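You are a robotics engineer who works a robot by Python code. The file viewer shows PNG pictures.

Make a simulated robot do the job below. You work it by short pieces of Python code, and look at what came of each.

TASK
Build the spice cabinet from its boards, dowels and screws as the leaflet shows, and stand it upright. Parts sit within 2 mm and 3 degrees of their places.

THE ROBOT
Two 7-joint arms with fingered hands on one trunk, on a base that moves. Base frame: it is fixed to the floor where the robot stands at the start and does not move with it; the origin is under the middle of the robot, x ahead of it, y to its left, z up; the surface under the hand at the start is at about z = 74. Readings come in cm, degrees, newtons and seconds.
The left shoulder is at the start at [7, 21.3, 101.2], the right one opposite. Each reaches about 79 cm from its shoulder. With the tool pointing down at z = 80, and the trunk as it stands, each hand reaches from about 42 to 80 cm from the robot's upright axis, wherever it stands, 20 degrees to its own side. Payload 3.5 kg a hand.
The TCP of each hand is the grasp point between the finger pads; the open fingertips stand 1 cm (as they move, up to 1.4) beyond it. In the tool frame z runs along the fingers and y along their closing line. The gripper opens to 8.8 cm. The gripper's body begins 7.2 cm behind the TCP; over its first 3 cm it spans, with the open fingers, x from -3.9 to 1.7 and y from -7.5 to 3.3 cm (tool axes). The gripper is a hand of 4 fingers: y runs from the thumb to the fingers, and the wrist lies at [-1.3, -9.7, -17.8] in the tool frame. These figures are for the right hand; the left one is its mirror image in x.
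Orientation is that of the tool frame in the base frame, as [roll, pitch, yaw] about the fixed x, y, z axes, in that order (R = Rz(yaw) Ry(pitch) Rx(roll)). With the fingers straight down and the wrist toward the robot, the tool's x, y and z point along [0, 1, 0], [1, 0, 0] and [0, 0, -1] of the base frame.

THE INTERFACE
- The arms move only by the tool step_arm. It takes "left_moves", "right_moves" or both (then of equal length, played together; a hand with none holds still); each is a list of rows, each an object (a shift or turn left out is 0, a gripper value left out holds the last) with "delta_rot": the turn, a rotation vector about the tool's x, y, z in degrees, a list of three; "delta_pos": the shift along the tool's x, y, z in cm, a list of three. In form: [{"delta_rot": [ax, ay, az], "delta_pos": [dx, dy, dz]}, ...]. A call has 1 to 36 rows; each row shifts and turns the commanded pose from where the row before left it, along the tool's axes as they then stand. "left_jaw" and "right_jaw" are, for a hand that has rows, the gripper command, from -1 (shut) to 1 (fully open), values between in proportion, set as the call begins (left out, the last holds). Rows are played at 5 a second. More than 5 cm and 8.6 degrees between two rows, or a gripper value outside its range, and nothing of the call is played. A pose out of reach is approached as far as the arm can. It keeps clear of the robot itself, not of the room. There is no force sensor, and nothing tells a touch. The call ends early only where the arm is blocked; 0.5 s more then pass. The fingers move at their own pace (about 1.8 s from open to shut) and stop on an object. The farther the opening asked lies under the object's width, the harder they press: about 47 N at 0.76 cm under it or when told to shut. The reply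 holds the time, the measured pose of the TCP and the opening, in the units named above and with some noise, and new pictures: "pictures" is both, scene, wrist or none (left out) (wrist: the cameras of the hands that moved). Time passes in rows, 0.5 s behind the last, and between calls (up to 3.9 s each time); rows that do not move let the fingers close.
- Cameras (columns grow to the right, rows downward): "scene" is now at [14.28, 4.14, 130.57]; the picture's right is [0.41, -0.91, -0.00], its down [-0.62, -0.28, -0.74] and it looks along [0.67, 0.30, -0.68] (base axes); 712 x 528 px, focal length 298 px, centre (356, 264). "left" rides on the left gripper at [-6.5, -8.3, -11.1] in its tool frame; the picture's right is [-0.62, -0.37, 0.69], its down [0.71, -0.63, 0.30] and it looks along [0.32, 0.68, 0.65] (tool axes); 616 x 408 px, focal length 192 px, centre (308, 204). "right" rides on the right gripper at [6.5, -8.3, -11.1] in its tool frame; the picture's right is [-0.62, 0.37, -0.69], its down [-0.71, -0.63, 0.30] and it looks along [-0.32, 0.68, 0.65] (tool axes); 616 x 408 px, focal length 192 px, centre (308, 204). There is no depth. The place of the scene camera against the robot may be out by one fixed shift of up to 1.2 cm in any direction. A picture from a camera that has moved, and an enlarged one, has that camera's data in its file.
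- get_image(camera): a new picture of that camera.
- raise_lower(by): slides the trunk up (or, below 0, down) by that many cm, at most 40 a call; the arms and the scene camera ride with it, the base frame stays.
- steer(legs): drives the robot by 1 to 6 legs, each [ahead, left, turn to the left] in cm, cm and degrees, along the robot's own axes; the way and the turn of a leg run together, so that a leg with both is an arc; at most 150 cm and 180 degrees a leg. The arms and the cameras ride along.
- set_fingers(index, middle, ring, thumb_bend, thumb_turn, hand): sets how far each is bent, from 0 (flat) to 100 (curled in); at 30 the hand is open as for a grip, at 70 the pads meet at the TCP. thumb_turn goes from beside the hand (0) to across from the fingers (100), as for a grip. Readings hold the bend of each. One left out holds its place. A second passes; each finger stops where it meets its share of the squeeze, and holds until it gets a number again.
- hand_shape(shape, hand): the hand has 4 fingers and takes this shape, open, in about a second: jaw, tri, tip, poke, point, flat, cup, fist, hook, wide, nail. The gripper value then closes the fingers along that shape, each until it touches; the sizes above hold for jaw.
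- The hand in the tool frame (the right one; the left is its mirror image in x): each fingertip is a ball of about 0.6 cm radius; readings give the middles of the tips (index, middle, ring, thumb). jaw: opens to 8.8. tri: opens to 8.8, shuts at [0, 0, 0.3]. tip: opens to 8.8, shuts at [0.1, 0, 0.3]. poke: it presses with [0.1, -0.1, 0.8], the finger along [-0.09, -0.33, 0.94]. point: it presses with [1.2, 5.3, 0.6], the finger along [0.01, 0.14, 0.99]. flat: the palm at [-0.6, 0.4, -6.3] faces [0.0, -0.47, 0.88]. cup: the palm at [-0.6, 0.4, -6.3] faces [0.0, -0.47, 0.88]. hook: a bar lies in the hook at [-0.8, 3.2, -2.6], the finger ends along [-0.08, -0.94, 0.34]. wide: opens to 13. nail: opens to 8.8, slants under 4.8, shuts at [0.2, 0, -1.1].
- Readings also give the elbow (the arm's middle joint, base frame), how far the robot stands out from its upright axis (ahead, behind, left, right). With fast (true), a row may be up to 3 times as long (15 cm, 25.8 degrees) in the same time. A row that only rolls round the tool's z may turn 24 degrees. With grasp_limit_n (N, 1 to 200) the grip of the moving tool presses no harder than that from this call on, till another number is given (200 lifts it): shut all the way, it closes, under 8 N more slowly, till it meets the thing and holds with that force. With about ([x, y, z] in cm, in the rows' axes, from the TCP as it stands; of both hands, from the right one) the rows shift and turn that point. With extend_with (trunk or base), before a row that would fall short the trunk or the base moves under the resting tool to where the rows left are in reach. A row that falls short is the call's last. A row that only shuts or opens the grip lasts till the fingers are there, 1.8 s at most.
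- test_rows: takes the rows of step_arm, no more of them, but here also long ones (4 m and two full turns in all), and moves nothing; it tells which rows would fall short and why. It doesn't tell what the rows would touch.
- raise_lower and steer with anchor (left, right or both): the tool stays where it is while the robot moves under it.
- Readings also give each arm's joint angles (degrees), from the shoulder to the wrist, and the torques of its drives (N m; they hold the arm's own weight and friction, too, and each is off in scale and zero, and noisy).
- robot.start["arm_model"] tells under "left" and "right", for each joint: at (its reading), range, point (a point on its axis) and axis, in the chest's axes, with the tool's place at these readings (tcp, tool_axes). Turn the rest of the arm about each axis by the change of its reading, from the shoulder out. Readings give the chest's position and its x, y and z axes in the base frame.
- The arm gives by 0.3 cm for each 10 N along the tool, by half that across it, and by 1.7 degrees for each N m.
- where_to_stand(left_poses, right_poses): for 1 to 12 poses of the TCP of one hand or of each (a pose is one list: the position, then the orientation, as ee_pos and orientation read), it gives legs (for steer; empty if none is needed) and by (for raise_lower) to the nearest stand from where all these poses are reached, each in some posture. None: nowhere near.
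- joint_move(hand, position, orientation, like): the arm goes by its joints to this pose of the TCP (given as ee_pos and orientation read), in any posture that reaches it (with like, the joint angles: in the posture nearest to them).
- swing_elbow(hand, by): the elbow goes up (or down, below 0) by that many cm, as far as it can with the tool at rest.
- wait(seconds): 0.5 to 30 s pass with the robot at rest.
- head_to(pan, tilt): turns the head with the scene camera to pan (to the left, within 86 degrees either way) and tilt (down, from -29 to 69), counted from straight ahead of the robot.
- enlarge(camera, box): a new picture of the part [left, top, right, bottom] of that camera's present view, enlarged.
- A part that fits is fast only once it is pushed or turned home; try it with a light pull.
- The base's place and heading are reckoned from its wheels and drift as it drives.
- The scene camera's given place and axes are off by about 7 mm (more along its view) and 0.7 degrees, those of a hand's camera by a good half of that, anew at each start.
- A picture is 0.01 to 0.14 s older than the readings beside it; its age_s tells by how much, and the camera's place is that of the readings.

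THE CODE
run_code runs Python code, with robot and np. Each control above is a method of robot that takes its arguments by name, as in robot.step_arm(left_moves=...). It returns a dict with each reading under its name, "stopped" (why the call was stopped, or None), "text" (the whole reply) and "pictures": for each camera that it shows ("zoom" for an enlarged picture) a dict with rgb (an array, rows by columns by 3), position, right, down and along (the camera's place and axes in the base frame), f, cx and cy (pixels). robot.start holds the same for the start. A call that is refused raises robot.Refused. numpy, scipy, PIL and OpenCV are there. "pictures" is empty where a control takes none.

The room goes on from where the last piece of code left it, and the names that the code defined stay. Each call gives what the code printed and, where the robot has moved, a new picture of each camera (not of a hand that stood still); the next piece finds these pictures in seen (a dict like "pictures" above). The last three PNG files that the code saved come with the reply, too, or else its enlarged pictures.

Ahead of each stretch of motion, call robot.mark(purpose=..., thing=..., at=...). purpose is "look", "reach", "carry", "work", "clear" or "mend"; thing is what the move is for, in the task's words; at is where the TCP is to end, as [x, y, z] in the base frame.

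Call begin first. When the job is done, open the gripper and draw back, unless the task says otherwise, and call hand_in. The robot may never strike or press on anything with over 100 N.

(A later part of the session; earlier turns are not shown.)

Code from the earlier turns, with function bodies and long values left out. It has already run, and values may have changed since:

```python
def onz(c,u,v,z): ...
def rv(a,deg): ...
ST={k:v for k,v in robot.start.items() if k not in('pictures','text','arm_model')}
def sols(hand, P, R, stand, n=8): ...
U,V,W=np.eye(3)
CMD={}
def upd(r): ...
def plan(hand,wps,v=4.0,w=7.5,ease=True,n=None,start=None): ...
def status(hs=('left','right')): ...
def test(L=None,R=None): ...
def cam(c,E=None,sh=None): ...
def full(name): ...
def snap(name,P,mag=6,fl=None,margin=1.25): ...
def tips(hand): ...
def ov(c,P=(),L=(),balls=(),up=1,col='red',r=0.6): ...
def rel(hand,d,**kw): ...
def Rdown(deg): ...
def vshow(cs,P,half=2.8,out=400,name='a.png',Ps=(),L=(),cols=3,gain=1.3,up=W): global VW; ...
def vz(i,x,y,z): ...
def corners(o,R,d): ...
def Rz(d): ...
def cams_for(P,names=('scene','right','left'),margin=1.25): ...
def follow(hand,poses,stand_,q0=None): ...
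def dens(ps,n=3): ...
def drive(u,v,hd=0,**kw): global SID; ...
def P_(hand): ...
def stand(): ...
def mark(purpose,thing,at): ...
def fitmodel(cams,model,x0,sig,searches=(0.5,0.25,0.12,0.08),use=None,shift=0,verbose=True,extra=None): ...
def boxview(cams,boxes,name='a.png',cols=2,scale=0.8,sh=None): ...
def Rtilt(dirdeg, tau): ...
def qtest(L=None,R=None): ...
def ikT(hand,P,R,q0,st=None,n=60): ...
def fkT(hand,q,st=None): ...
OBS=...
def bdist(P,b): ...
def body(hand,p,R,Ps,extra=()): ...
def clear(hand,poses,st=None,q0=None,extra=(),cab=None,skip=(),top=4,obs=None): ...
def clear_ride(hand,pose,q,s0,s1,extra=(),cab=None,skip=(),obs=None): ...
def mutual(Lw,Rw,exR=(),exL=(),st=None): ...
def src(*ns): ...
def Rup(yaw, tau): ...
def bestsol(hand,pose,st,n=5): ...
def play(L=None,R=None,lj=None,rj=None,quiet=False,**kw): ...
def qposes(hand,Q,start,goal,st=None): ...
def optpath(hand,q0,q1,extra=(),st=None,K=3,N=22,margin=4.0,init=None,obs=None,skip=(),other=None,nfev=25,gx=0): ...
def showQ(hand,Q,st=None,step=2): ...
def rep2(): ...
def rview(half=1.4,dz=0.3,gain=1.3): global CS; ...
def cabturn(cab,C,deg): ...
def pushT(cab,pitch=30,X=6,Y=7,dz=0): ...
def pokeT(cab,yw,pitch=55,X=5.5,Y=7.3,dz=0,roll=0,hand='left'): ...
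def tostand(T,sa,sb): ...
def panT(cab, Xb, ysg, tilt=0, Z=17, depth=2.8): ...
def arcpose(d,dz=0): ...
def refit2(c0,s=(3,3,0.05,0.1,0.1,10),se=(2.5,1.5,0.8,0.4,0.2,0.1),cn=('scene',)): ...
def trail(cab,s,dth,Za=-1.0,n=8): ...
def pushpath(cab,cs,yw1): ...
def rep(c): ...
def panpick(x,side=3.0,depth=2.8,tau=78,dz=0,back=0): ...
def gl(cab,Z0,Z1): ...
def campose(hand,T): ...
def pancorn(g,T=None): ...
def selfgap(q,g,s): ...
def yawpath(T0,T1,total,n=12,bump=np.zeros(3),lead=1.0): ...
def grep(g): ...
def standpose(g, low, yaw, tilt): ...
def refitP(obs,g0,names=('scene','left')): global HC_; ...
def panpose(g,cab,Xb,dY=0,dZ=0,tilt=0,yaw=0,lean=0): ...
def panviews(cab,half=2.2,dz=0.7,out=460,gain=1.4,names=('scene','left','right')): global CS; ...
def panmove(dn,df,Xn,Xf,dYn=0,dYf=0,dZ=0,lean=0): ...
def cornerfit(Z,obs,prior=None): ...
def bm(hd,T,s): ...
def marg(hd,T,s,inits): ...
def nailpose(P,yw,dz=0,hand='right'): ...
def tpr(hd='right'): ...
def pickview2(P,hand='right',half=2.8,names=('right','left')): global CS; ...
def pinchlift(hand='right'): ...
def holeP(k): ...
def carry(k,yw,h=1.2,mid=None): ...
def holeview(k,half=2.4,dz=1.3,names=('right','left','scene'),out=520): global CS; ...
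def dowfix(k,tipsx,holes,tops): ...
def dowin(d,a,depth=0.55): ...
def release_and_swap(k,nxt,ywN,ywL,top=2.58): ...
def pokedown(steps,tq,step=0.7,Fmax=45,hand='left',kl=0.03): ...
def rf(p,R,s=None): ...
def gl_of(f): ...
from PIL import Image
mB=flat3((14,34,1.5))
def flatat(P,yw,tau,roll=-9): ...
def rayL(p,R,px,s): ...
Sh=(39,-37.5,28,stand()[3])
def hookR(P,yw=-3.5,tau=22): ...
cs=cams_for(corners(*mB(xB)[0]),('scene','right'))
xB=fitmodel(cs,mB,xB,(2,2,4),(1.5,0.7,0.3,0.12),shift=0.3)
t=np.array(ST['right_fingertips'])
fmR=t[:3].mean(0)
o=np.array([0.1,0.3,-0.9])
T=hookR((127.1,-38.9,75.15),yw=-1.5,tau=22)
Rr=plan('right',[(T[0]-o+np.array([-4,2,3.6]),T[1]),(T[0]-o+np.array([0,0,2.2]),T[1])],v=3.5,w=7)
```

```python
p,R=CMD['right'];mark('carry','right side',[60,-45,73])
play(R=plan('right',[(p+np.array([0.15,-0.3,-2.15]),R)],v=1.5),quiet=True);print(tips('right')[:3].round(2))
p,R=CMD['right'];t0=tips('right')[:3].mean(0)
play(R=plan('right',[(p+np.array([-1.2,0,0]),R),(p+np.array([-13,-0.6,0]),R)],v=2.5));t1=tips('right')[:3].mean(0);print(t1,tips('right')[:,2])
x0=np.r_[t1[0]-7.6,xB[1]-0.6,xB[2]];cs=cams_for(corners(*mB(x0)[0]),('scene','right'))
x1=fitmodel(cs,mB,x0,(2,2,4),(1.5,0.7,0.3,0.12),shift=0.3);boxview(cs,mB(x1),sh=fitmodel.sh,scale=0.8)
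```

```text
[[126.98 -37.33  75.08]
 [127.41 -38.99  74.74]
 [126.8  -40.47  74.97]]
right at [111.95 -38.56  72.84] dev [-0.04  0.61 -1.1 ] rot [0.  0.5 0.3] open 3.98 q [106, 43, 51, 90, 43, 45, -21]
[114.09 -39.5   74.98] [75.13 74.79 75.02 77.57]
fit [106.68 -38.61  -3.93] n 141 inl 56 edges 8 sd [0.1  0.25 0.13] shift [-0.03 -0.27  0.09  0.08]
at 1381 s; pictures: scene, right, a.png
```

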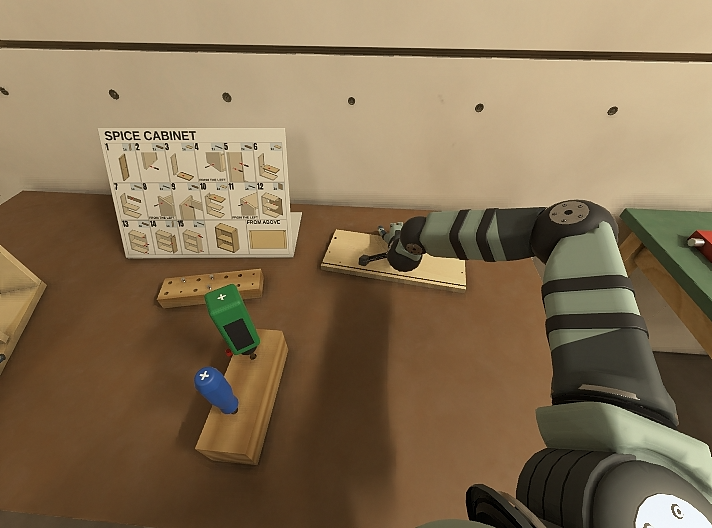

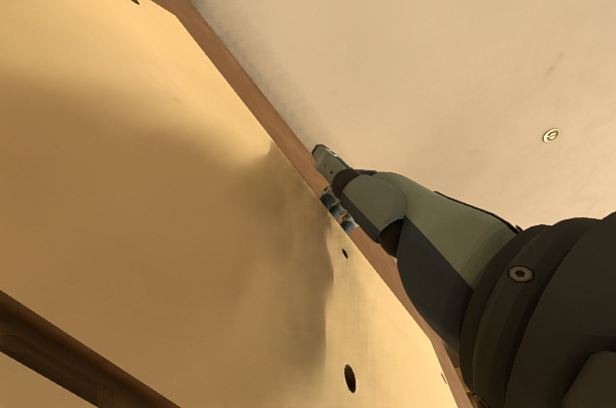

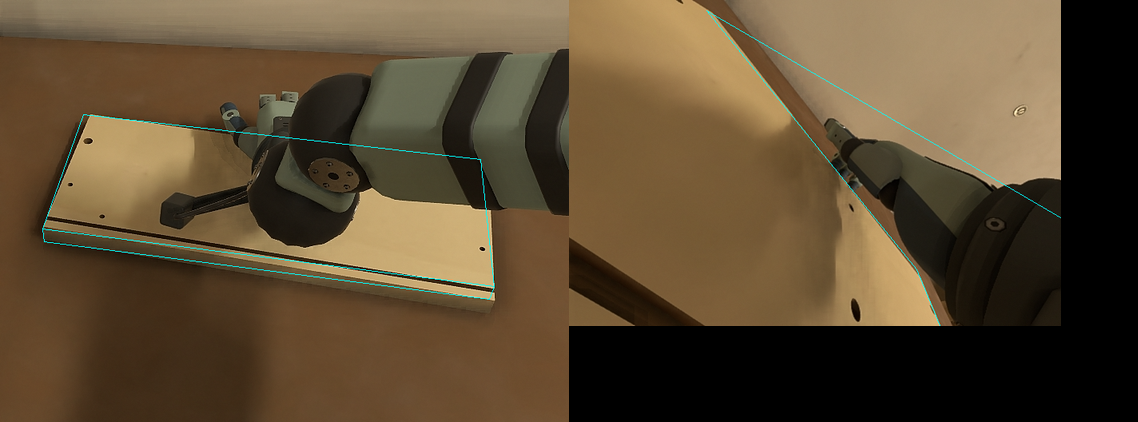

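```python
def fitB(x0,names=('scene',)):
    cs=cams_for(corners(*mB(x0)[0]),names);x=fitmodel(cs,mB,x0,(2,2,6),(1.2,0.6,0.3,0.12),shift=0.0 if len(cs)==1 else 0.3);boxview(cs,mB(x),sh=fitmodel.sh,scale=0.9);return x
c=cam(full('scene'));a=onz(c,321,267,74.08);b=onz(c,466,293,74.08);print(a,b,np.degrees(np.arctan2(-(a-b)[0],(a-b)[1])))
x1=fitB([106.4,-39.2,-6.5])
```

```text
[102.35 -20.76  74.08] [ 97.68 -55.32  74.08] -7.693119051511606
fit [106.49 -38.68  -6.68] n 199 inl 181 edges 7 sd [0.02 0.02 0.09] shift
at 1381 s; pictures: a.png
```

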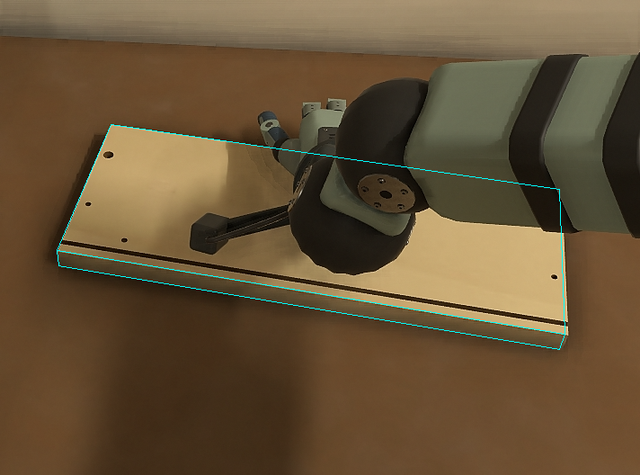

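```python
p,R=CMD['right'];tc=p+R@fmR;R2=Rz(6.5)@R
play(R=plan('right',[(tc+np.array([-10,-0.8,0])-R2@fmR,R2)],v=2.5));t1=tips('right')[:3].mean(0);print(t1,tips('right')[:,2])
x1=fitB([t1[0]-7.6,-39.3,-1.5])
for S_ in ((1,-44.4,27,98),(1,-52,20,98),(1,-56,15,98)):
    print(S_,[(yw,bestsol('left',(np.array([51.2,-46.5,74.83]),Rtilt(yw,90)),S_)) for yw in (0,-12)])
```

```text
right at [101.7  -39.57  73.1 ] dev [-0.2   0.65 -0.84] rot [-0.   0.5  0.2] open 3.99 q [110, 52, 50, 117, 53, 58, -13]
[103.96 -40.28  75.27] [75.47 75.05 75.28 77.83]
fit [ 96.83 -39.19  -4.46] n 106 inl 40 edges 7 sd [0.02 0.02 0.13] shift 
(1, -44.4, 27, 98) [(0, (9, [47, -14, 95, 89, -9, 81, 58])), (-12, (12, [68, -11, 92, 91, 46, 62, 117]))]
(1, -52, 20, 98) [(0, (14, [59, 0, 106, 99, 70, 77, 134])), (-12, (32, [78, 9, 86, 106, 50, 58, 131]))]
(1, -56, 15, 98) [(0, (9, [50, 11, 119, 108, 75, 81, 129])), (-12, (29, [86, 20, 77, 115, 45, 56, 137]))]
at 1382 s; pictures: scene, right, a.png
```

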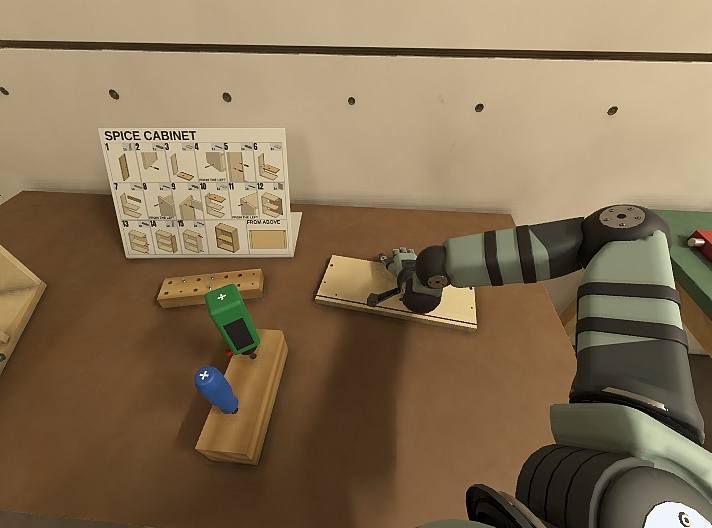

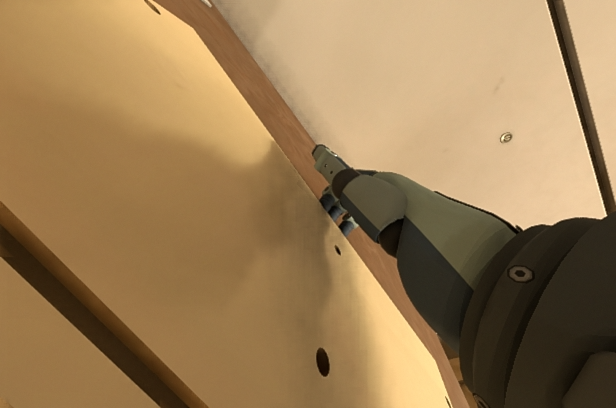

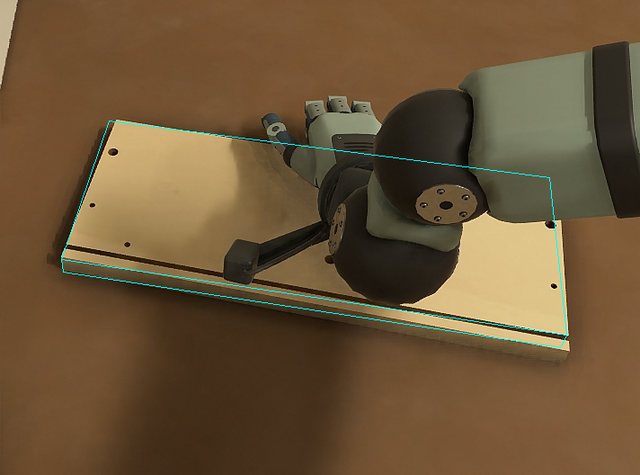

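```python
rel('right',np.array([-1.5,0,-0.3]),n=1,quiet=True);print(tips('right')[:,2])
s=stand();drive(s[0]-19,s[1]-1.2,s[2]);t1=tips('right')[:3].mean(0);print(t1,tips('right')[:,2])
c=cam(full('scene'));x1=fitB([t1[0]-7.6,t1[1]+0.9,-6.5])
```

```text
[75.16 74.71 74.95 77.47]
stand [ 19.94 -38.86  27.71  98.17] None
[ 83.63 -41.61  74.93] [75.15 74.7  74.93 77.46]
fit [ 76.56 -39.61 -11.78] n 97 inl 36 edges 6 sd [0.03 0.02 0.15] shift
at 1390 s; pictures: scene, right, left, a.png
```

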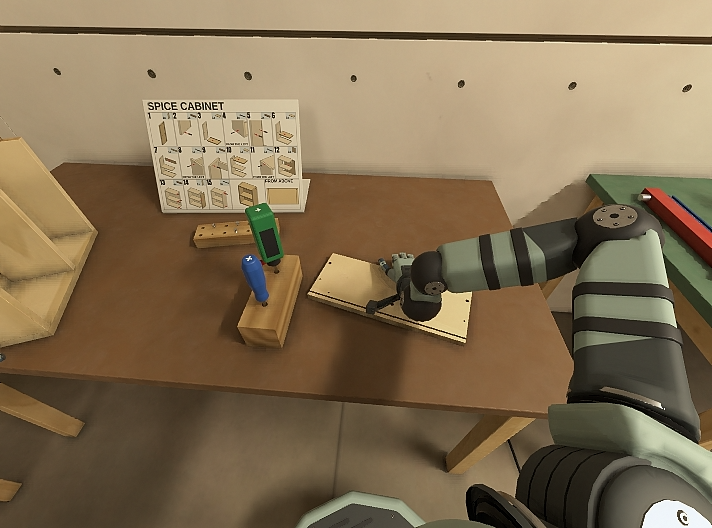

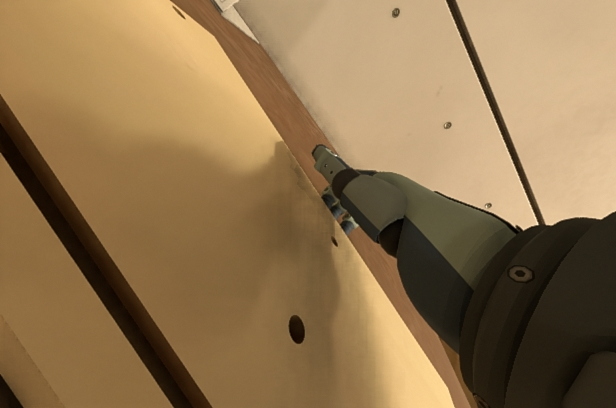

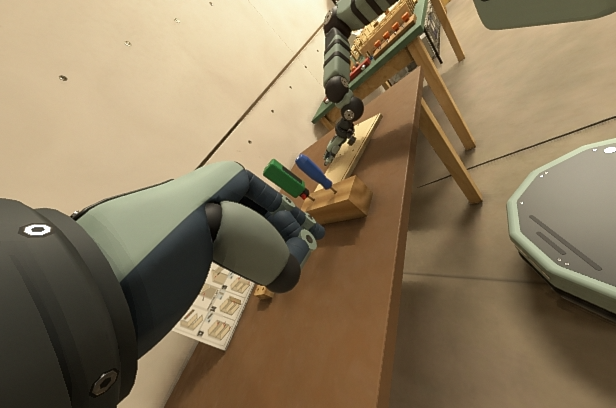

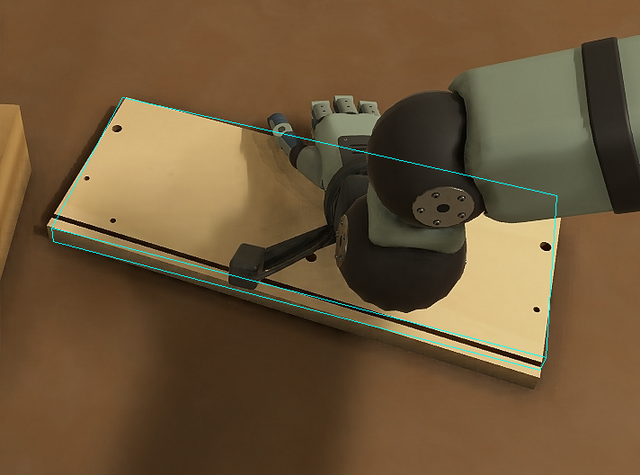

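```python
x1=fitB([76.0,-39.3,-15]);tp=tips('right')[:3];Q=Rz(x1[2]);print(((tp-np.r_[x1[:2],75])@Q).round(2))
c=cam(full('scene'));print([onz(c,*p,74.08).round(1) for p in ((100,378),(400,406),(540,417),(282,347),(301,278))])
```

```text
fit [ 75.91 -39.34 -14.62] n 162 inl 140 edges 7 sd [0.02 0.01 0.09] shift 
[[ 7.41  1.23  0.15]
 [ 8.38 -0.2  -0.3 ]
 [ 8.34 -1.8  -0.07]]
[array([51.5, 12.9, 74.1]), array([ 52.3, -41.8,  74.1]), array([ 52.9, -65.1,  74.1]), array([ 61. , -18.6,  74.1]), array([ 79.2, -18.1,  74.1])]
at 1390 s; pictures: a.png
```

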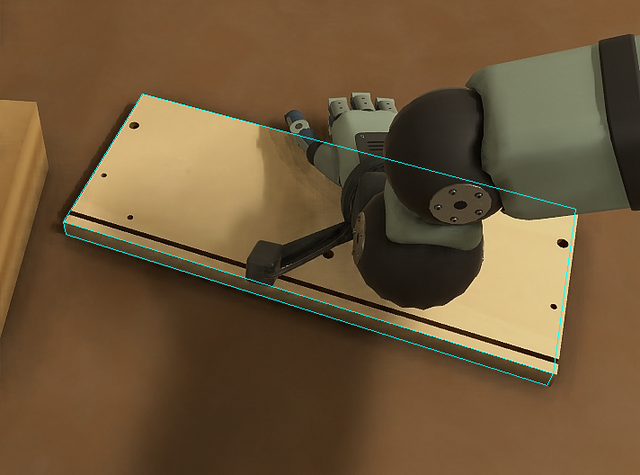

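```python
p,R=CMD['right'];e=Q@V;nn=Q@U
play(R=[(p+nn*0.45+e*0.5,R),(p+nn*0.3+e*1.45,R)],quiet=True);tp=tips('right')[:3];print(((tp-np.r_[x1[:2],75])@Q).round(2))
s=stand();drive(s[0]-16,s[1]-0.2,s[2]);t1=tips('right')[:3].mean(0);print(t1,tips('right')[:,2])
c=full('scene');Image.fromarray(c['rgb']).save('b.png')
x1=fitB([t1[0]-7.7,t1[1]-0.4,-3])
```

```text
[[ 7.75  2.58  0.12]
 [ 8.72  1.15 -0.33]
 [ 8.67 -0.44 -0.1 ]]
stand [  4.31 -39.12  27.71  98.07] None
[ 68.53 -40.62  74.85] [75.07 74.62 74.86 77.39]
fit [ 61.16 -41.72  -7.45] n 52 inl 25 edges 5 sd [0.03 0.02 0.13] shift
at 1397 s; pictures: scene, right, left, b.png, a.png
```

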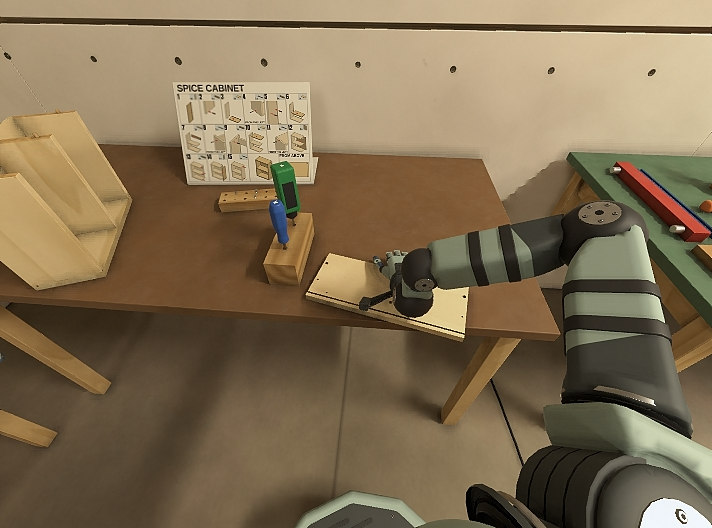

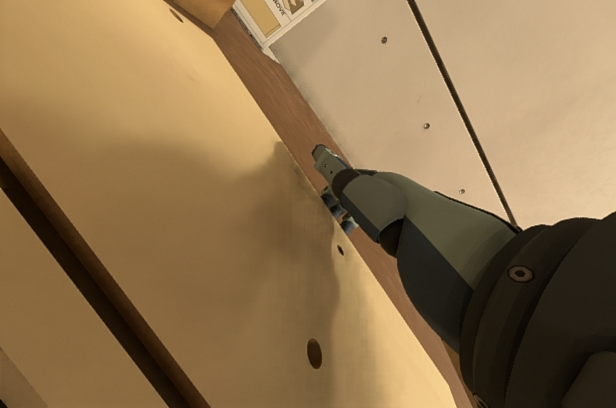

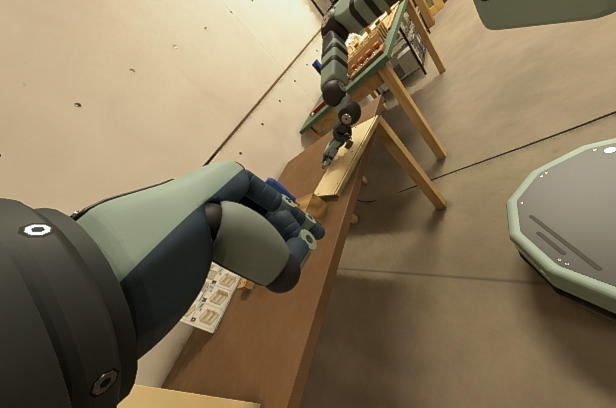

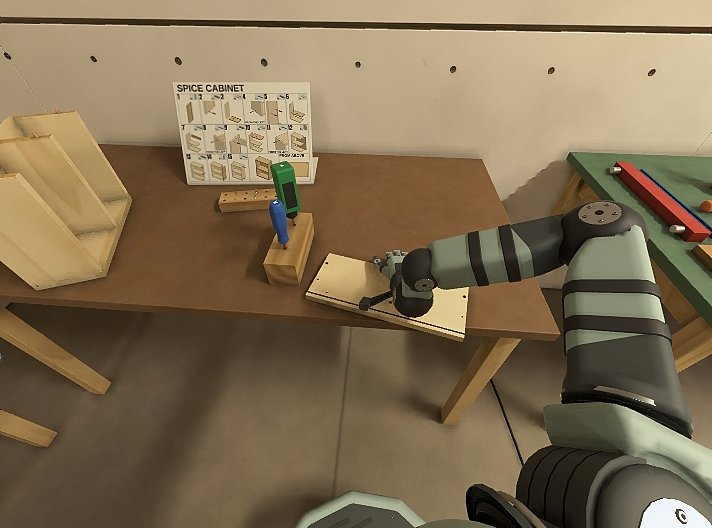

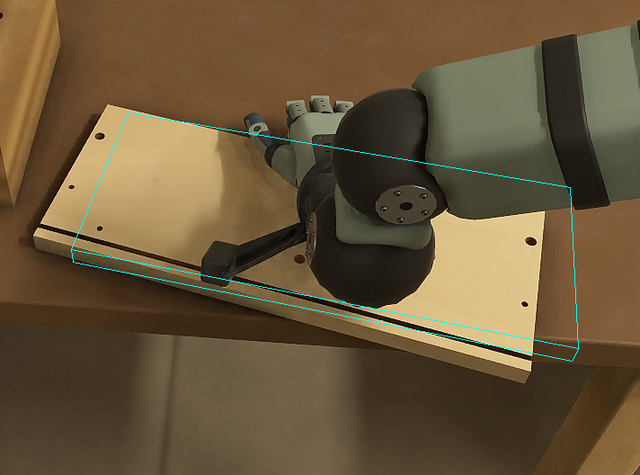

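```python
x1=fitB([60.7,-39.3,-14])
cs=snap('scene',np.array([[50,-18,74],[56,-18,74],[50,-70,72],[56,-70,74.]]));Image.fromarray(np.array(ov(cs,L=[np.array([[u_,-74,74.08],[u_,-10,74.08]]) for u_ in (52,54)]))).save('b.png')
s=stand()
for S_ in (s,(2,-46,20,98),(2,-46,20,104)):
    print(np.round(S_),[(yw,[(m_,q_.astype(int).tolist()) for m_,q_,e_ in sols('left',np.array([50.7,-38.6,74.83]),Rtilt(yw,90),S_,n=6)][:3]) for yw in (-14,)])
```

```text
fit [ 60.59 -39.08 -12.4 ] n 207 inl 185 edges 7 sd [0.01 0.01 0.08] shift 
[  4. -39.  28.  98.] [(-14, [(20, [33, -3, 107, 106, -5, 75, 37]), (19, [68, -4, 91, 103, 52, 64, 123])])]
[  2 -46  20  98] [(-14, [(31, [83, 13, 80, 113, 45, 55, 133])])]
[  2 -46  20 104] [(-14, [(36, [79, 13, 68, 107, 22, 57, 118]), (36, [60, 19, 87, 108, 18, 60, 92])])]
at 1397 s; pictures: a.png, b.png
```

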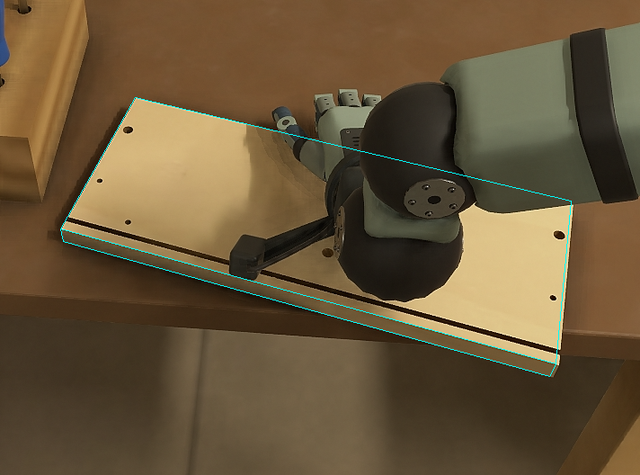

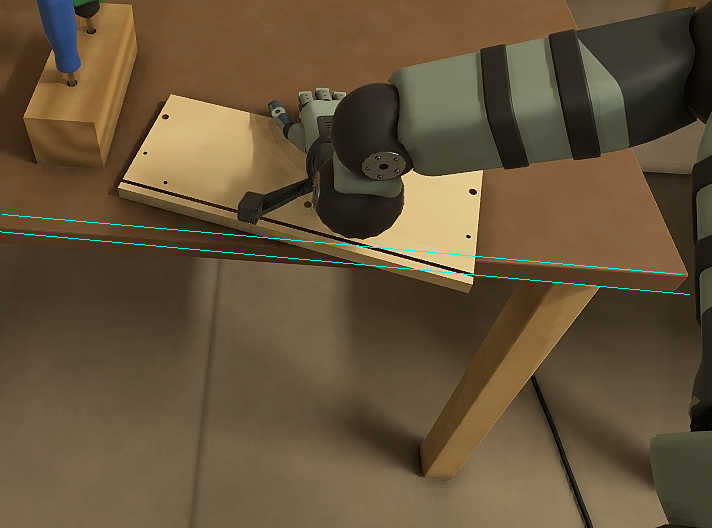

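```python
Ps=[np.array([53,-22,74.08]),np.array([53.3,-62,74.08])]
CS=[snap('scene',np.array([P+a*5 for a in (U,-U,V,-V,W,-W)]),margin=1.1) for P in Ps];vshow(CS,Ps,half=4,out=600,gain=1.8)
```

```text
at 1397 s; pictures: a.png
```

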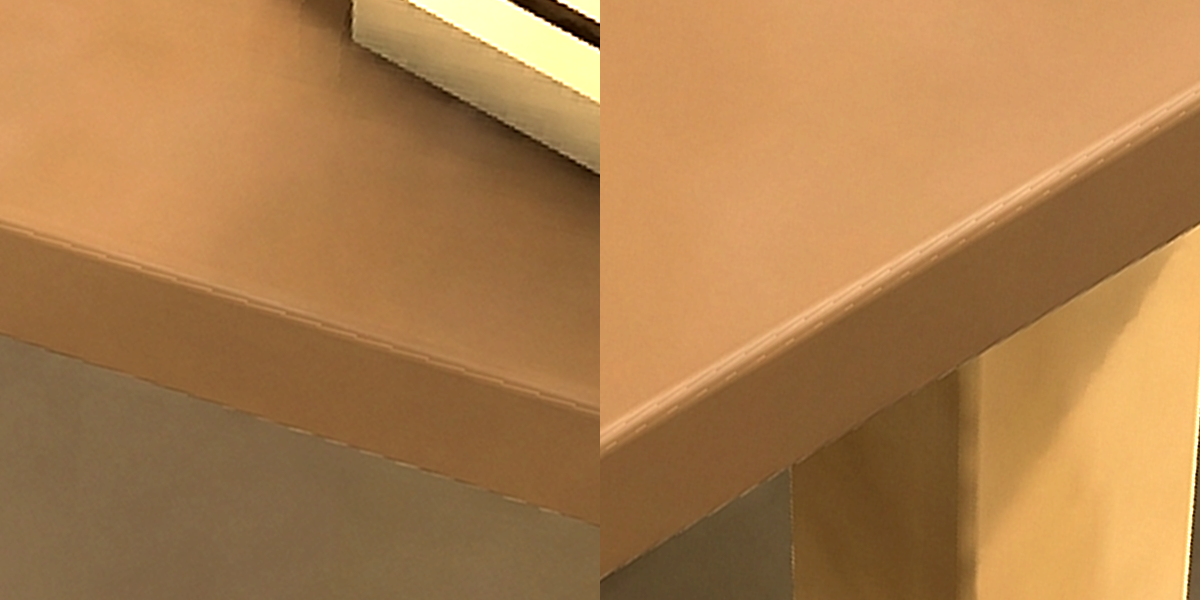

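```python
e1=vz(0,300,315,74.0);e2=vz(1,900,270,74.0);print(e1,e2)
def uedge(v): return e1[0]+(v-e1[1])*(e2[0]-e1[0])/(e2[1]-e1[1])
print(uedge(-39))
s=stand();yb=-12.4
TP=(np.array([51.5,-38.3,74.83]),Rtilt(yb,90))
for dz in (0,6):
  s_=s[:3]+(s[3]+dz,)
  for q0 in ([33,-3,107,106,-5,75,37],[25,0,107,110,-30,75,0]):
    for (C,yh,ta) in (((46,-27,90),10,165),((46,-25,92),15,175)):
        C=np.array(C,float);RL=Rtilt(yh,ta);T_=(C-RL[:,2]*3.8,RL)
        q,_=ikT('left',*TP,q0,s_)
        print(dz,q.round(),follow('left',dens([TP,(TP[0]+W*4,TP[1]),T_],8),s_,q0=q),bm('right',(C-Rup(yh,ta-180)[:,2]*3.8,Rup(yh,ta-180)),s_))
```

```text
[ 52.82 -22.08  74.  ] [ 53.76 -62.34  74.  ]
53.21714645117369
0 [ 36.  -3. 105. 105.  -4.  75.  41.] (np.float64(-7.7), array([ 36.,  -3., 106., 105.,  -2.,  75.,  42.]), array([ 95., -22.,  29.,  99.,  10., 114., 159.]), array([ 18., -13.,  75.]), array([ 30., -16.,  98.])) 18
0 [ 36.  -3. 105. 105.  -4.  75.  41.] (np.float64(-9.4), array([ 36.,  -3., 106., 105.,  -2.,  75.,  42.]), array([ 95., -22.,  25.,  92.,   7., 114., 158.]), array([ 18., -13.,  75.]), array([ 30., -15.,  98.])) 16
0 [ 30.  -6. 105. 104. -23.  75.  19.] (np.float64(-7.7), array([ 31.,  -5., 105., 105., -20.,  75.,  22.]), array([ 95., -22.,  29.,  99.,  10., 114., 159.]), array([ 17., -15.,  73.]), array([ 30., -16.,  98.])) 18
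0 [ 30.  -6. 105. 104. -23.  75.  19.] (np.float64(-9.4), array([ 31.,  -5., 105., 105., -20.,  75.,  22.]), array([ 95., -22.,  25.,  92.,   7., 114., 158.]), array([ 17., -15.,  73.]), array([ 30., -15.,  98.])) 16
6 [40.  0. 95. 98. -6. 67. 51.] (np.float64(-10.0), array([41.,  1., 94., 99., -4., 67., 54.]), array([ 83., -22.,  20.,  88.,   7., 114., 162.]), array([ 19., -10.,  82.]), array([ 30., -15.,  98.])) 23
6 [40.  0. 95. 98. -6. 67. 51.] (np.float64(-11.2), array([41.,  1., 94., 99., -4., 67., 54.]), array([ 82., -22.,  15.,  81.,   3., 114., 159.]), array([ 19., -10.,  82.]), array([ 30., -15.,  98.])) 20
6 [ 30.  -2. 101.  98. -19.  65.  29.] (np.float64(-10.0), array([ 33.,  -1.,  99.,  98., -15.,  66.,  35.]), array([ 83., -22.,  20.,  88.,   7., 114., 162.]), array([ 17., -12.,  80.]), array([ 30., -15.,  98.])) 23
6 [ 30.  -2. 101.  98. -19.  65.  29.] (np.float64(-11.2), array([ 33.,  -1.,  99.,  98., -15.,  66.,  35.]), array([ 82., -22.,  15.,  81.,   3., 114., 159.]), array([ 17., -12.,  80.]), array([ 30., -15.,  98.])) 20
at 1397 s; pictures: none, as the robot has not moved
```

```python
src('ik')
q,_=ikT('left',*TP,[33,-3,107,106,-5,75,37],s)
C=np.array([44,-20,92.]);RL=Rtilt(12,165);T_=(C-RL[:,2]*3.8,RL);print(sols('left',*T_,s,n=8))
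for P,R in dens([TP,(TP[0]+W*4,TP[1]),T_],6):
    q,e=ikT('left',P,R,q,s,n=25);J=fkT('left',q,s)[2];print(q.round().astype(int).tolist(),round(e,1),J[3].round(),J[5].round())
```

```text
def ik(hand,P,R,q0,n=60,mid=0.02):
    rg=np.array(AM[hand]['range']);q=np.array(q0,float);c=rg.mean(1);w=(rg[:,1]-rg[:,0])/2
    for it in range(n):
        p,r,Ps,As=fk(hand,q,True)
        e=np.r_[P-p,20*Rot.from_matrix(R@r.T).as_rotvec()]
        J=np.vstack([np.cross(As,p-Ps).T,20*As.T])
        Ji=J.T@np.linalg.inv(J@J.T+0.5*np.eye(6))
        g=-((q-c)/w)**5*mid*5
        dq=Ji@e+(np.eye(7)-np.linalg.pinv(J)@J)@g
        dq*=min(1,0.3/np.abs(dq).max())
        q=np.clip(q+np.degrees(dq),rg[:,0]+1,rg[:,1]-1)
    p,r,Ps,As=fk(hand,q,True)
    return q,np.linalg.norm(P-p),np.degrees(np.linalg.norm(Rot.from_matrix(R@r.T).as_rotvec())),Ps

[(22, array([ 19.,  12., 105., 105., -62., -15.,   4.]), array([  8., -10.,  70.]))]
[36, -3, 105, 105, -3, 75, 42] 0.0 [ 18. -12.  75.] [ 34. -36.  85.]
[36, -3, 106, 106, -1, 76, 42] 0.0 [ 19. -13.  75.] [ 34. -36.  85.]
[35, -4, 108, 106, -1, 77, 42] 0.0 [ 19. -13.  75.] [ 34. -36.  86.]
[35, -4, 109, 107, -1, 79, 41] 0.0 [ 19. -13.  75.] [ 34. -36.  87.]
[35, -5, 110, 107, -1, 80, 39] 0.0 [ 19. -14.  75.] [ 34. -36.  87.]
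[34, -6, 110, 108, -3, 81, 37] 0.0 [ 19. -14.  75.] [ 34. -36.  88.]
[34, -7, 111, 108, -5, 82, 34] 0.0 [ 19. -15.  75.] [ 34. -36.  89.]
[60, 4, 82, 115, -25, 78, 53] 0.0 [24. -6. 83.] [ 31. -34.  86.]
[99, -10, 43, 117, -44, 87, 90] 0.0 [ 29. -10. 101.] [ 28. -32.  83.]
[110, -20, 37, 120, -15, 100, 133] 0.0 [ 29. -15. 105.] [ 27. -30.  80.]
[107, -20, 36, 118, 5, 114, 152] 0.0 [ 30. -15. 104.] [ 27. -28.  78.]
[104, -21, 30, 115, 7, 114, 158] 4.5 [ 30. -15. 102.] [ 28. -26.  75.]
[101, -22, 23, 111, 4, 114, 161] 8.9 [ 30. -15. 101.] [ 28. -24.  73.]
at 1397 s; pictures: none, as the robot has not moved
```

```python
p,R=CMD['right'];d=x1[0]-(uedge(-39)+1.75);print(d)
play(R=plan('right',[(p+np.array([-d,0,0]),R)],v=1.6));print(tips('right'))
x2=fitB([x1[0]-d,x1[1],x1[2]+1]);print('inside',x2[0]-uedge(x2[1]))
```

```text
5.621647939211037
right at [ 60.56 -39.88  72.82] dev [ 0.1   0.29 -0.82] rot [-0.2  0.6 -0.1] open 3.96 q [110, 35, 47, 128, 84, 59, 34]
[[ 62.46 -39.04  75.12]
 [ 63.19 -40.56  74.77]
 [ 62.75 -42.1   75.  ]
 [ 62.73 -35.53  77.54]]
fit [ 55.27 -39.01 -10.6 ] n 100 inl 49 edges 5 sd [0.02 0.02 0.1 ] shift 
inside 2.0534253443759454
at 1399 s; pictures: scene, right, a.png
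```

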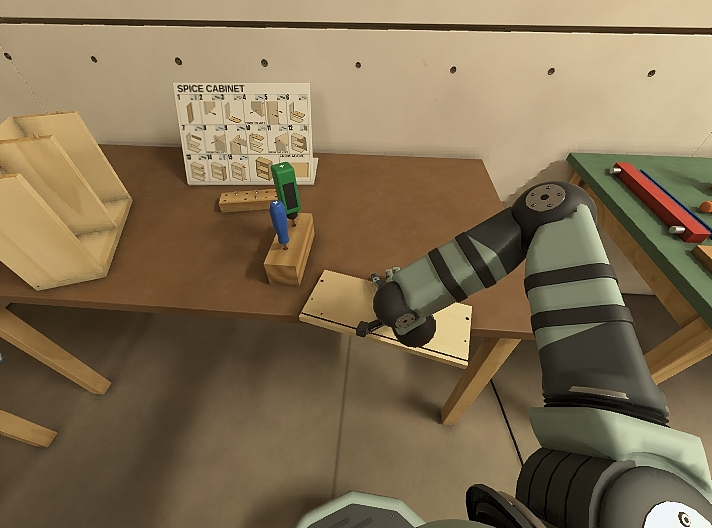

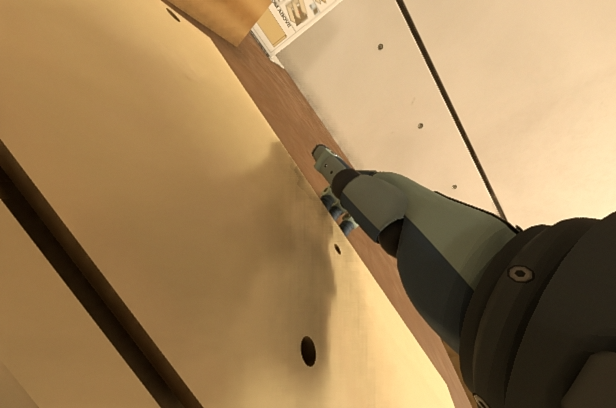

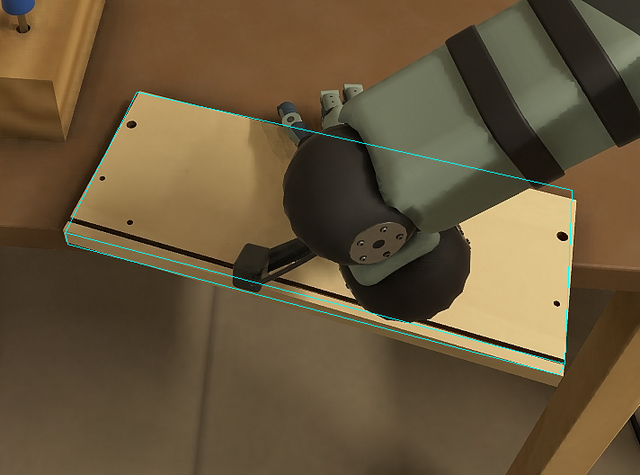

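```python
x2=fitB([55.0,-39.0,-12.4]);print('inside',x2[0]-uedge(x2[1]))
if x2[0]-uedge(x2[1])>1.3:
    p,R=CMD['right'];TW=(np.array([61,-45,98.]),Rdown(20))
    Rr=plan('right',[(p+np.array([1.2,0,0.1]),R),(p+np.array([2.5,-0.3,5]),R),TW],v=4,w=7);print(len(Rr));clear('right',Rr[3:],skip=('B',))
    mark('clear','right side',TW[0])
    if test(R=Rr): play(R=Rr);x2=fitB(x2);print('inside',x2[0]-uedge(x2[1]))
```

```text
fit [ 55.3  -39.03 -10.73] n 100 inl 43 edges 5 sd [0.02 0.02 0.1 ] shift 
inside 2.0819894122513958
9
right ikerr 0.0 [(9.3, 'table', 'tcp', 0), (21.1, 'block', 'cam', 0), (21.3, 'blue', 'cam', 0), (22.4, 'drv', 'hand', 0)] q [158, 54, 51, 109, 76, -10, -34]
test: every row is in reach
right at [ 61.33 -44.65  97.23] dev [ 0.33  0.35 -0.77] rot [0.1 0.5 0.1] open 3.96 q [158, 54, 50, 109, 76, -10, -33]
fit [ 54.91 -39.03 -12.31] n 202 inl 173 edges 7 sd [0.01 0.01 0.07] shift 
inside 1.6954500347652228
at 1401 s; pictures: scene, right, a.png
```

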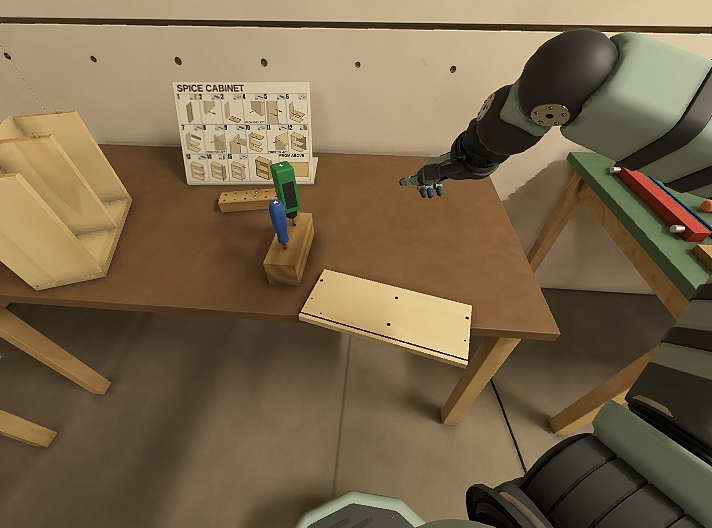

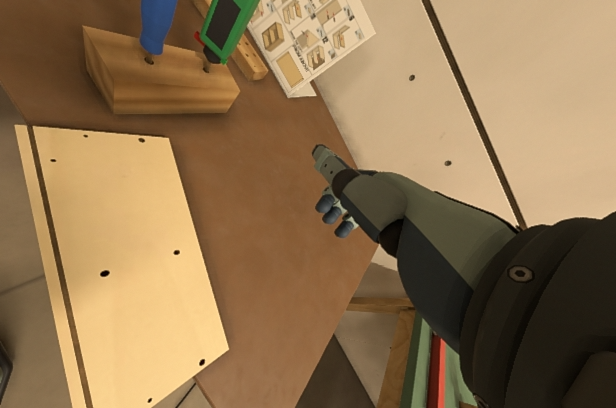

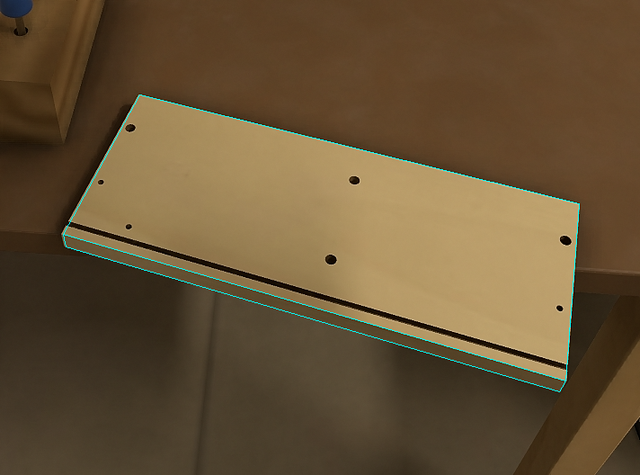

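```python
Q=Rz(x2[2]);Cb=np.r_[x2[:2],74.83]
Rp=Rtilt(x2[2],90)@rv([0,0,1],-8)
TP=(Cb-Q@U*(7-3.1)+Q@V*0.4,Rp);PRE=(TP[0]-Q@U*9+W*0.3,Rp)
OBS['B']=mB(x2)[0];s=stand()
ql=np.array(ST['left_joint angles'])
for q0 in ([33,-3,107,106,-5,75,37],[20,0,107,110,-30,75,0]):
    qp,e=ikT('left',*PRE,q0,s,n=8);print(qp.round(),e)
    Qs=[ql*(1-a)+qp*a for a in np.linspace(0,1,11)];showQ('left',Qs,step=2)
    best={}
    for q in Qs:
        p,R,J=fkT('left',q,s);P,r,n=body('left',p,R,J)
        for k,b in OBS.items():
            dd=bdist(P,b)-r;best[k]=min(best.get(k,99),dd.min().round(1))
    print(best)
```

```text
[ 36.  11.  95. 127. -14.  80.  47.] 1.6147169030964823e-05
[29.  6. 96.] x [ 0.77  0.64 -0.08] z [ 0.16 -0.31 -0.94] el [ -4.  11. 108.] [147, 69, 50, 92, 54, -65, -114]
[39.  1. 86.] x [ 0.46  0.85 -0.24] z [-0.03 -0.25 -0.97] el [  4.  11. 107.] [125, 57, 59, 99, 41, -36, -82]
[ 46. -11.  77.] x [ 0.11  0.87 -0.47] z [-0.   -0.48 -0.88] el [ 12.  10. 102.] [102, 45, 68, 106, 27, -7, -50]
[ 48. -26.  74.] x [-0.29  0.46 -0.84] z [ 0.2  -0.83 -0.53] el [17.  7. 93.] [80, 34, 77, 113, 13, 22, -17]
[ 47. -35.  76.] x [-0.56 -0.42 -0.71] z [ 0.6 -0.8  0. ] el [18.  2. 83.] [58, 22, 86, 120, 0, 51, 15]
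[ 42. -36.  75.] x [-0.21 -0.97  0.14] z [ 0.98 -0.21  0.  ] el [15. -7. 74.] [36, 11, 95, 127, -14, 80, 47]
{'table': np.float64(2.5), 'block': np.float64(9.1), 'blue': np.float64(12.7), 'leaf': np.float64(49.9), 'rack': np.float64(37.1), 'bench': np.float64(64.3), 'green': np.float64(69.9), 'B': np.float64(0.6), 'drv': np.float64(20.6)}
[ 37.   7.  86. 126. -49.  80.  19.] 5.1245259130510853e-05
[29.  6. 96.] x [ 0.77  0.64 -0.08] z [ 0.16 -0.31 -0.94] el [ -4.  11. 108.] [147, 69, 50, 92, 54, -65, -114]
[41.  1. 86.] x [ 0.58  0.81 -0.13] z [ 0.07 -0.21 -0.97] el [  4.  11. 107.] [125, 56, 57, 99, 34, -36, -88]
[ 48. -13.  79.] x [ 0.34  0.85 -0.4 ] z [ 0.15 -0.47 -0.87] el [ 12.  10. 102.] [103, 44, 64, 105, 13, -7, -61]
[ 50. -28.  79.] x [ 0.    0.47 -0.88] z [ 0.3  -0.84 -0.45] el [18.  7. 93.] [81, 32, 71, 112, -8, 22, -34]
[ 48. -34.  80.] x [-0.38 -0.44 -0.82] z [ 0.63 -0.76  0.12] el [19.  1. 83.] [59, 19, 79, 119, -28, 51, -8]
[ 42. -36.  75.] x [-0.21 -0.97  0.14] z [ 0.98 -0.21 -0.  ] el [16. -8. 74.] [37, 7, 86, 126, -49, 80, 19]
{'table': np.float64(3.2), 'block': np.float64(7.0), 'blue': np.float64(10.3), 'leaf': np.float64(47.9), 'rack': np.float64(35.5), 'bench': np.float64(64.3), 'green': np.float64(69.9), 'B': np.float64(0.6), 'drv': np.float64(18.3)}
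at 1401 s; pictures: none, as the robot has not moved
```

```python
MID=(np.array([39,-27,84.]),Rtilt(-15,100)@rv([0,0,1],-8))
qm,e=ikT('left',*MID,[35,15,95,125,-30,60,30],s,n=10);print(qm.round(),e)
Qs=[ql*(1-a)+qm*a for a in np.linspace(0,1,11)];showQ('left',Qs,step=2)
clear('left',[fkT('left',q,s)[:2] for q in Qs])
C=np.array([44,-20,92.]);RL=Rtilt(10,165)@rv([0,0,1],-10);THo=(C-RL[:,2]*3.8,RL)
seq=[fkT('left',q,s)[:2] for q in Qs[1:]]+[PRE,TP,(TP[0]+W*4,TP[1])]+dens([(TP[0]+W*4,TP[1]),THo],4)[1:]
test(L=seq)
```

```text
[  6.   7. 120. 143. -43.  82. -20.] 3.876575637666379
[29.  6. 96.] x [ 0.77  0.64 -0.08] z [ 0.16 -0.31 -0.94] el [ -4.  11. 108.] [147, 69, 50, 92, 54, -65, -114]
[40. -3. 85.] x [ 0.71  0.7  -0.08] z [ 0.09 -0.2  -0.97] el [  5.  11. 106.] [119, 56, 64, 102, 35, -35, -95]
[ 45. -21.  80.] x [ 0.6   0.73 -0.32] z [ 0.15 -0.5  -0.85] el [13. 10. 98.] [91, 44, 78, 112, 16, -6, -76]
[ 45. -34.  84.] x [ 0.27  0.45 -0.85] z [ 0.26 -0.89 -0.38] el [16.  6. 86.] [63, 32, 92, 123, -4, 23, -58]
[ 45. -33.  88.] x [-0.24 -0.41 -0.88] z [ 0.6  -0.78  0.19] el [12. -3. 75.] [35, 20, 106, 133, -23, 52, -39]
[ 40. -27.  80.] x [-0.25 -0.96  0.11] z [ 0.97 -0.25  0.08] el [  4. -14.  69.] [6, 7, 120, 143, -43, 82, -20]
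left ikerr 0.0 [(5.6, 'B', 'hand', 5), (8.1, 'table', 'hand', 4), (11.0, 'block', 'hand', 4), (14.2, 'blue', 'hand', 4)] q [22, 13, 106, 143, -64, 82, -21]
test: left hand would fall short: row 10 (row 10: joint 4, 5 at its end (1 is at the shoulder); short by 0.5 cm and 3.0 degrees; another posture of the arm reaches the last pose; with extend_with the robot looks for a place from which the rows are in reach)
at 1401 s; pictures: scene
```

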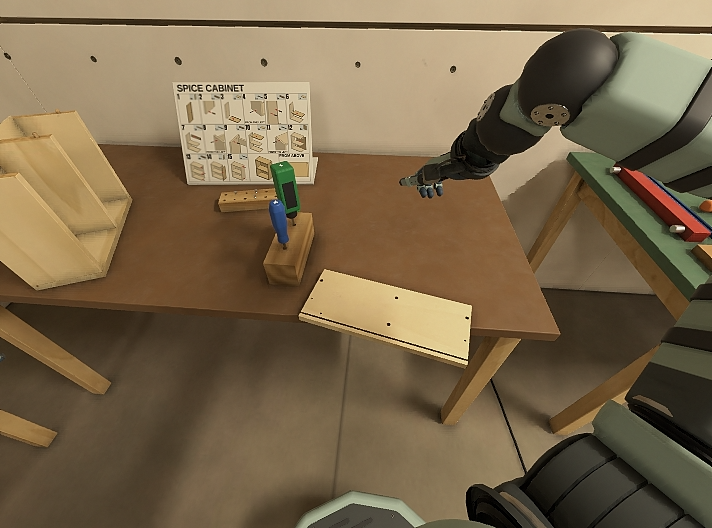

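```python
PRE=(TP[0]-Q@U*7.5+W*0.0,Rp)
qp,e=ikT('left',*PRE,[37,7,90,126,-35,78,30],s,n=6);print(qp.round(),e)
Qo=optpath('left',ql,qp,margin=5.0);showQ('left',Qo,step=3)
o=np.array([-0.6,0.3,0.0])
ps=qposes('left',Qo,CMD['left'],(PRE[0]-o,PRE[1]));L=plan('left',ps[2::3]+[ps[-1]] if (len(ps)-3)%3 else ps[2::3],v=4.2,w=8);print(len(L));clear('left',L)
seq=L[1::2]+[L[-1],TP,(TP[0]+W*4,TP[1])]+dens([(TP[0]+W*4,TP[1]),THo],4)[1:]
test(L=seq)
```

```text
[ 30.   7.  96. 123. -31.  78.  26.] 2.467744536783379e-07
cost 51.8 [[115, 75, 70, 105, 27, -47, -53], [86, 70, 83, 118, 8, -15, -8], [58, 58, 104, 128, 9, 21, 29]]
[29.  6. 96.] x [ 0.77  0.64 -0.08] z [ 0.16 -0.31 -0.94] el [ -4.  11. 108.] [147, 69, 50, 92, 54, -65, -114]
[32.  2. 93.] x [ 0.53  0.71 -0.47] z [ 0.05 -0.58 -0.82] el [ -4.  12. 104.] [129, 73, 63, 100, 39, -56, -77]
[36. -3. 91.] x [ 0.22  0.59 -0.77] z [ 0.06 -0.8  -0.6 ] el [ -3.  12. 101.] [111, 75, 72, 107, 23, -43, -46]
[40. -7. 89.] x [-0.08  0.31 -0.95] z [ 0.17 -0.93 -0.32] el [-1. 13. 98.] [94, 72, 79, 115, 11, -25, -20]
[ 42. -11.  87.] x [-0.37 -0.1  -0.92] z [ 0.35 -0.93 -0.04] el [-0. 12. 95.] [78, 69, 89, 122, 9, -6, 5]
[ 44. -14.  85.] x [-0.48 -0.49 -0.73] z [ 0.59 -0.8   0.15] el [ 3. 12. 91.] [62, 61, 102, 128, 11, 15, 26]
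[ 48. -22.  82.] x [-0.37 -0.84 -0.39] z [ 0.81 -0.5   0.31] el [ 9.  6. 82.] [46, 40, 104, 128, -4, 43, 32]
[ 44. -36.  75.] x [-0.21 -0.97  0.14] z [ 0.98 -0.21  0.  ] el [14. -9. 73.] [30, 7, 96, 123, -31, 78, 26]
28
left ikerr 0.0 [(2.1, 'B', 'tcp', 25), (6.1, 'table', 'tcp', 24), (11.4, 'block', 'tcp', 21), (14.9, 'blue', 'tcp', 20)] q [41, 6, 108, 121, 46, 77, 99]
test: left hand would fall short: row 20, 21 (row 20: joint 2, 6, 7 at its end (1 is at the shoulder); short by 1.2 cm and 4.0 degrees; another posture of the arm reaches the last pose; with extend_with the robot looks for a place from which the rows are in reach)
at 1401 s; pictures: scene
```

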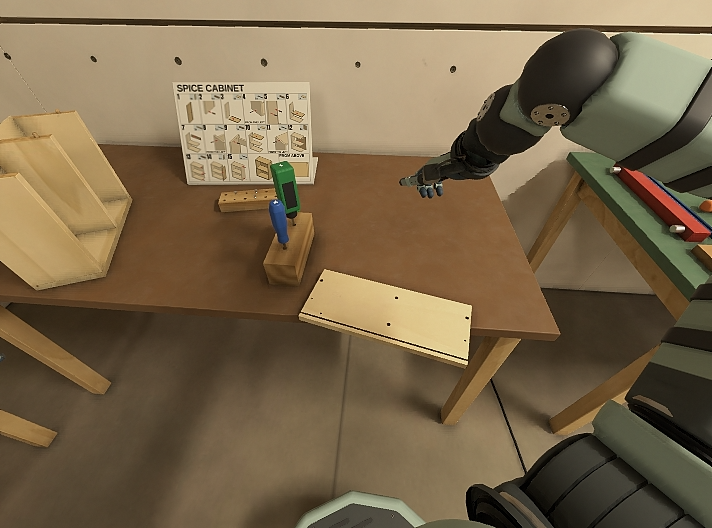

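```python
base=L[1::2]+[L[-1],TP,(TP[0]+W*4,TP[1])]
for C_ in ((44,-20,92),(46,-12,94),(42,-12,88),(50,-22,100)):
  for yh in (-15,0):
    row=[]
    for ta in (150,165):
        C=np.array(C_,float);RL=Rtilt(yh,ta)@rv([0,0,1],-10);T_=(C-RL[:,2]*3.8,RL)
        ok,txt=qtest(L=base+dens([(TP[0]+W*4,TP[1]),T_],4)[1:]);RR=Rup(yh,ta-180)@rv([0,0,1],10)
        row.append((ta,ok,'' if ok else txt[26:75],bm('left',T_,s),bm('right',(C-RR[:,2]*3.8,RR),s)))
    print(C_,yh,row)
```

```text
(44, -20, 92) -15 [(150, True, '', 21, 14), (165, True, '', 26, 9)]
(44, -20, 92) 0 [(150, True, '', 19, 14), (165, True, '', 24, 14)]
(46, -12, 94) -15 [(150, True, '', 25, 3), (165, True, '', 24, None)]
(46, -12, 94) 0 [(150, True, '', 21, None), (165, True, '', 23, None)]
(42, -12, 88) -15 [(150, True, '', 24, 1), (165, True, '', 24, None)]
(42, -12, 88) 0 [(150, True, '', 22, None), (165, True, '', 22, None)]
(50, -22, 100) -15 [(150, True, '', 24, 7), (165, True, '', 26, 2)]
(50, -22, 100) 0 [(150, True, '', 23, 15), (165, True, '', 24, 8)]
at 1401 s; pictures: scene
```

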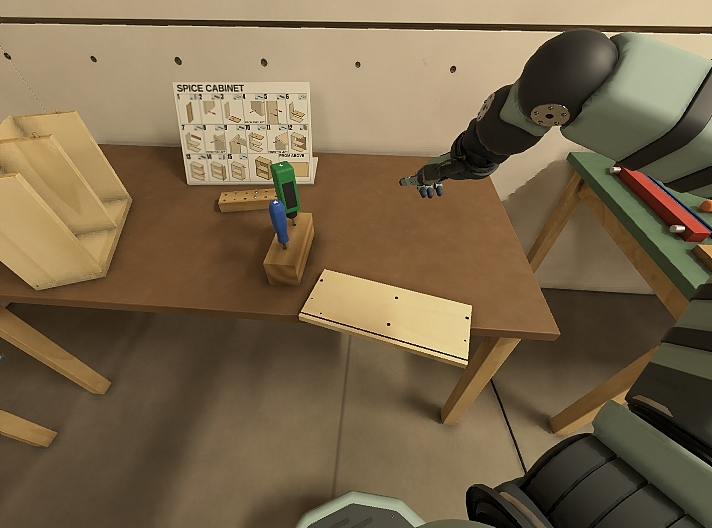

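```python
PRE=(TP[0]-Q@U*7.5,Rp)
wp=[ps[2],ps[5],ps[8],ps[11],(ps[14][0]+np.array([-1.5,-1,0]),ps[14][1]),(ps[17][0]+np.array([-4,-2,-1.5]),ps[17][1]),(PRE[0]-o,PRE[1])]
L=plan('left',wp,v=4.4,w=8.2);print(len(L))
FX=[([x_,y_,z_],0.9,'f') for x_ in (-0.5,2.3) for y_,z_ in ((2.8,0.6),(4.8,-2.5))]+[([0,-2.8,0.6],0.8,'th')]
clear('left',[(p+o,R) for p,R in L],extra=FX)
C=np.array([43,-25,91.]);RL=Rtilt(-3,170)@rv([0,0,1],-10);T_=(C-RL[:,2]*3.8,RL)
print(qtest(L=L[1::2]+[L[-1],TP,(TP[0]+W*4,TP[1])]+dens([(TP[0]+W*4,TP[1]),T_],4)[1:]),qtest(L=L));mutual(L,[CMD['right']])
```

```text
27
left ikerr 0.0 [(3.3, 'B', 'f', 26), (7.0, 'table', 'f', 22), (13.6, 'block', 'f', 19), (17.0, 'blue', 'f', 18)] q [33, 9, 101, 124, -1, 78, 53]
(True, 'every row is in reach ') (True, 'every row is in reach ')
mutual (25.9, 'wrist', 'upper', 26)
at 1401 s; pictures: scene
```

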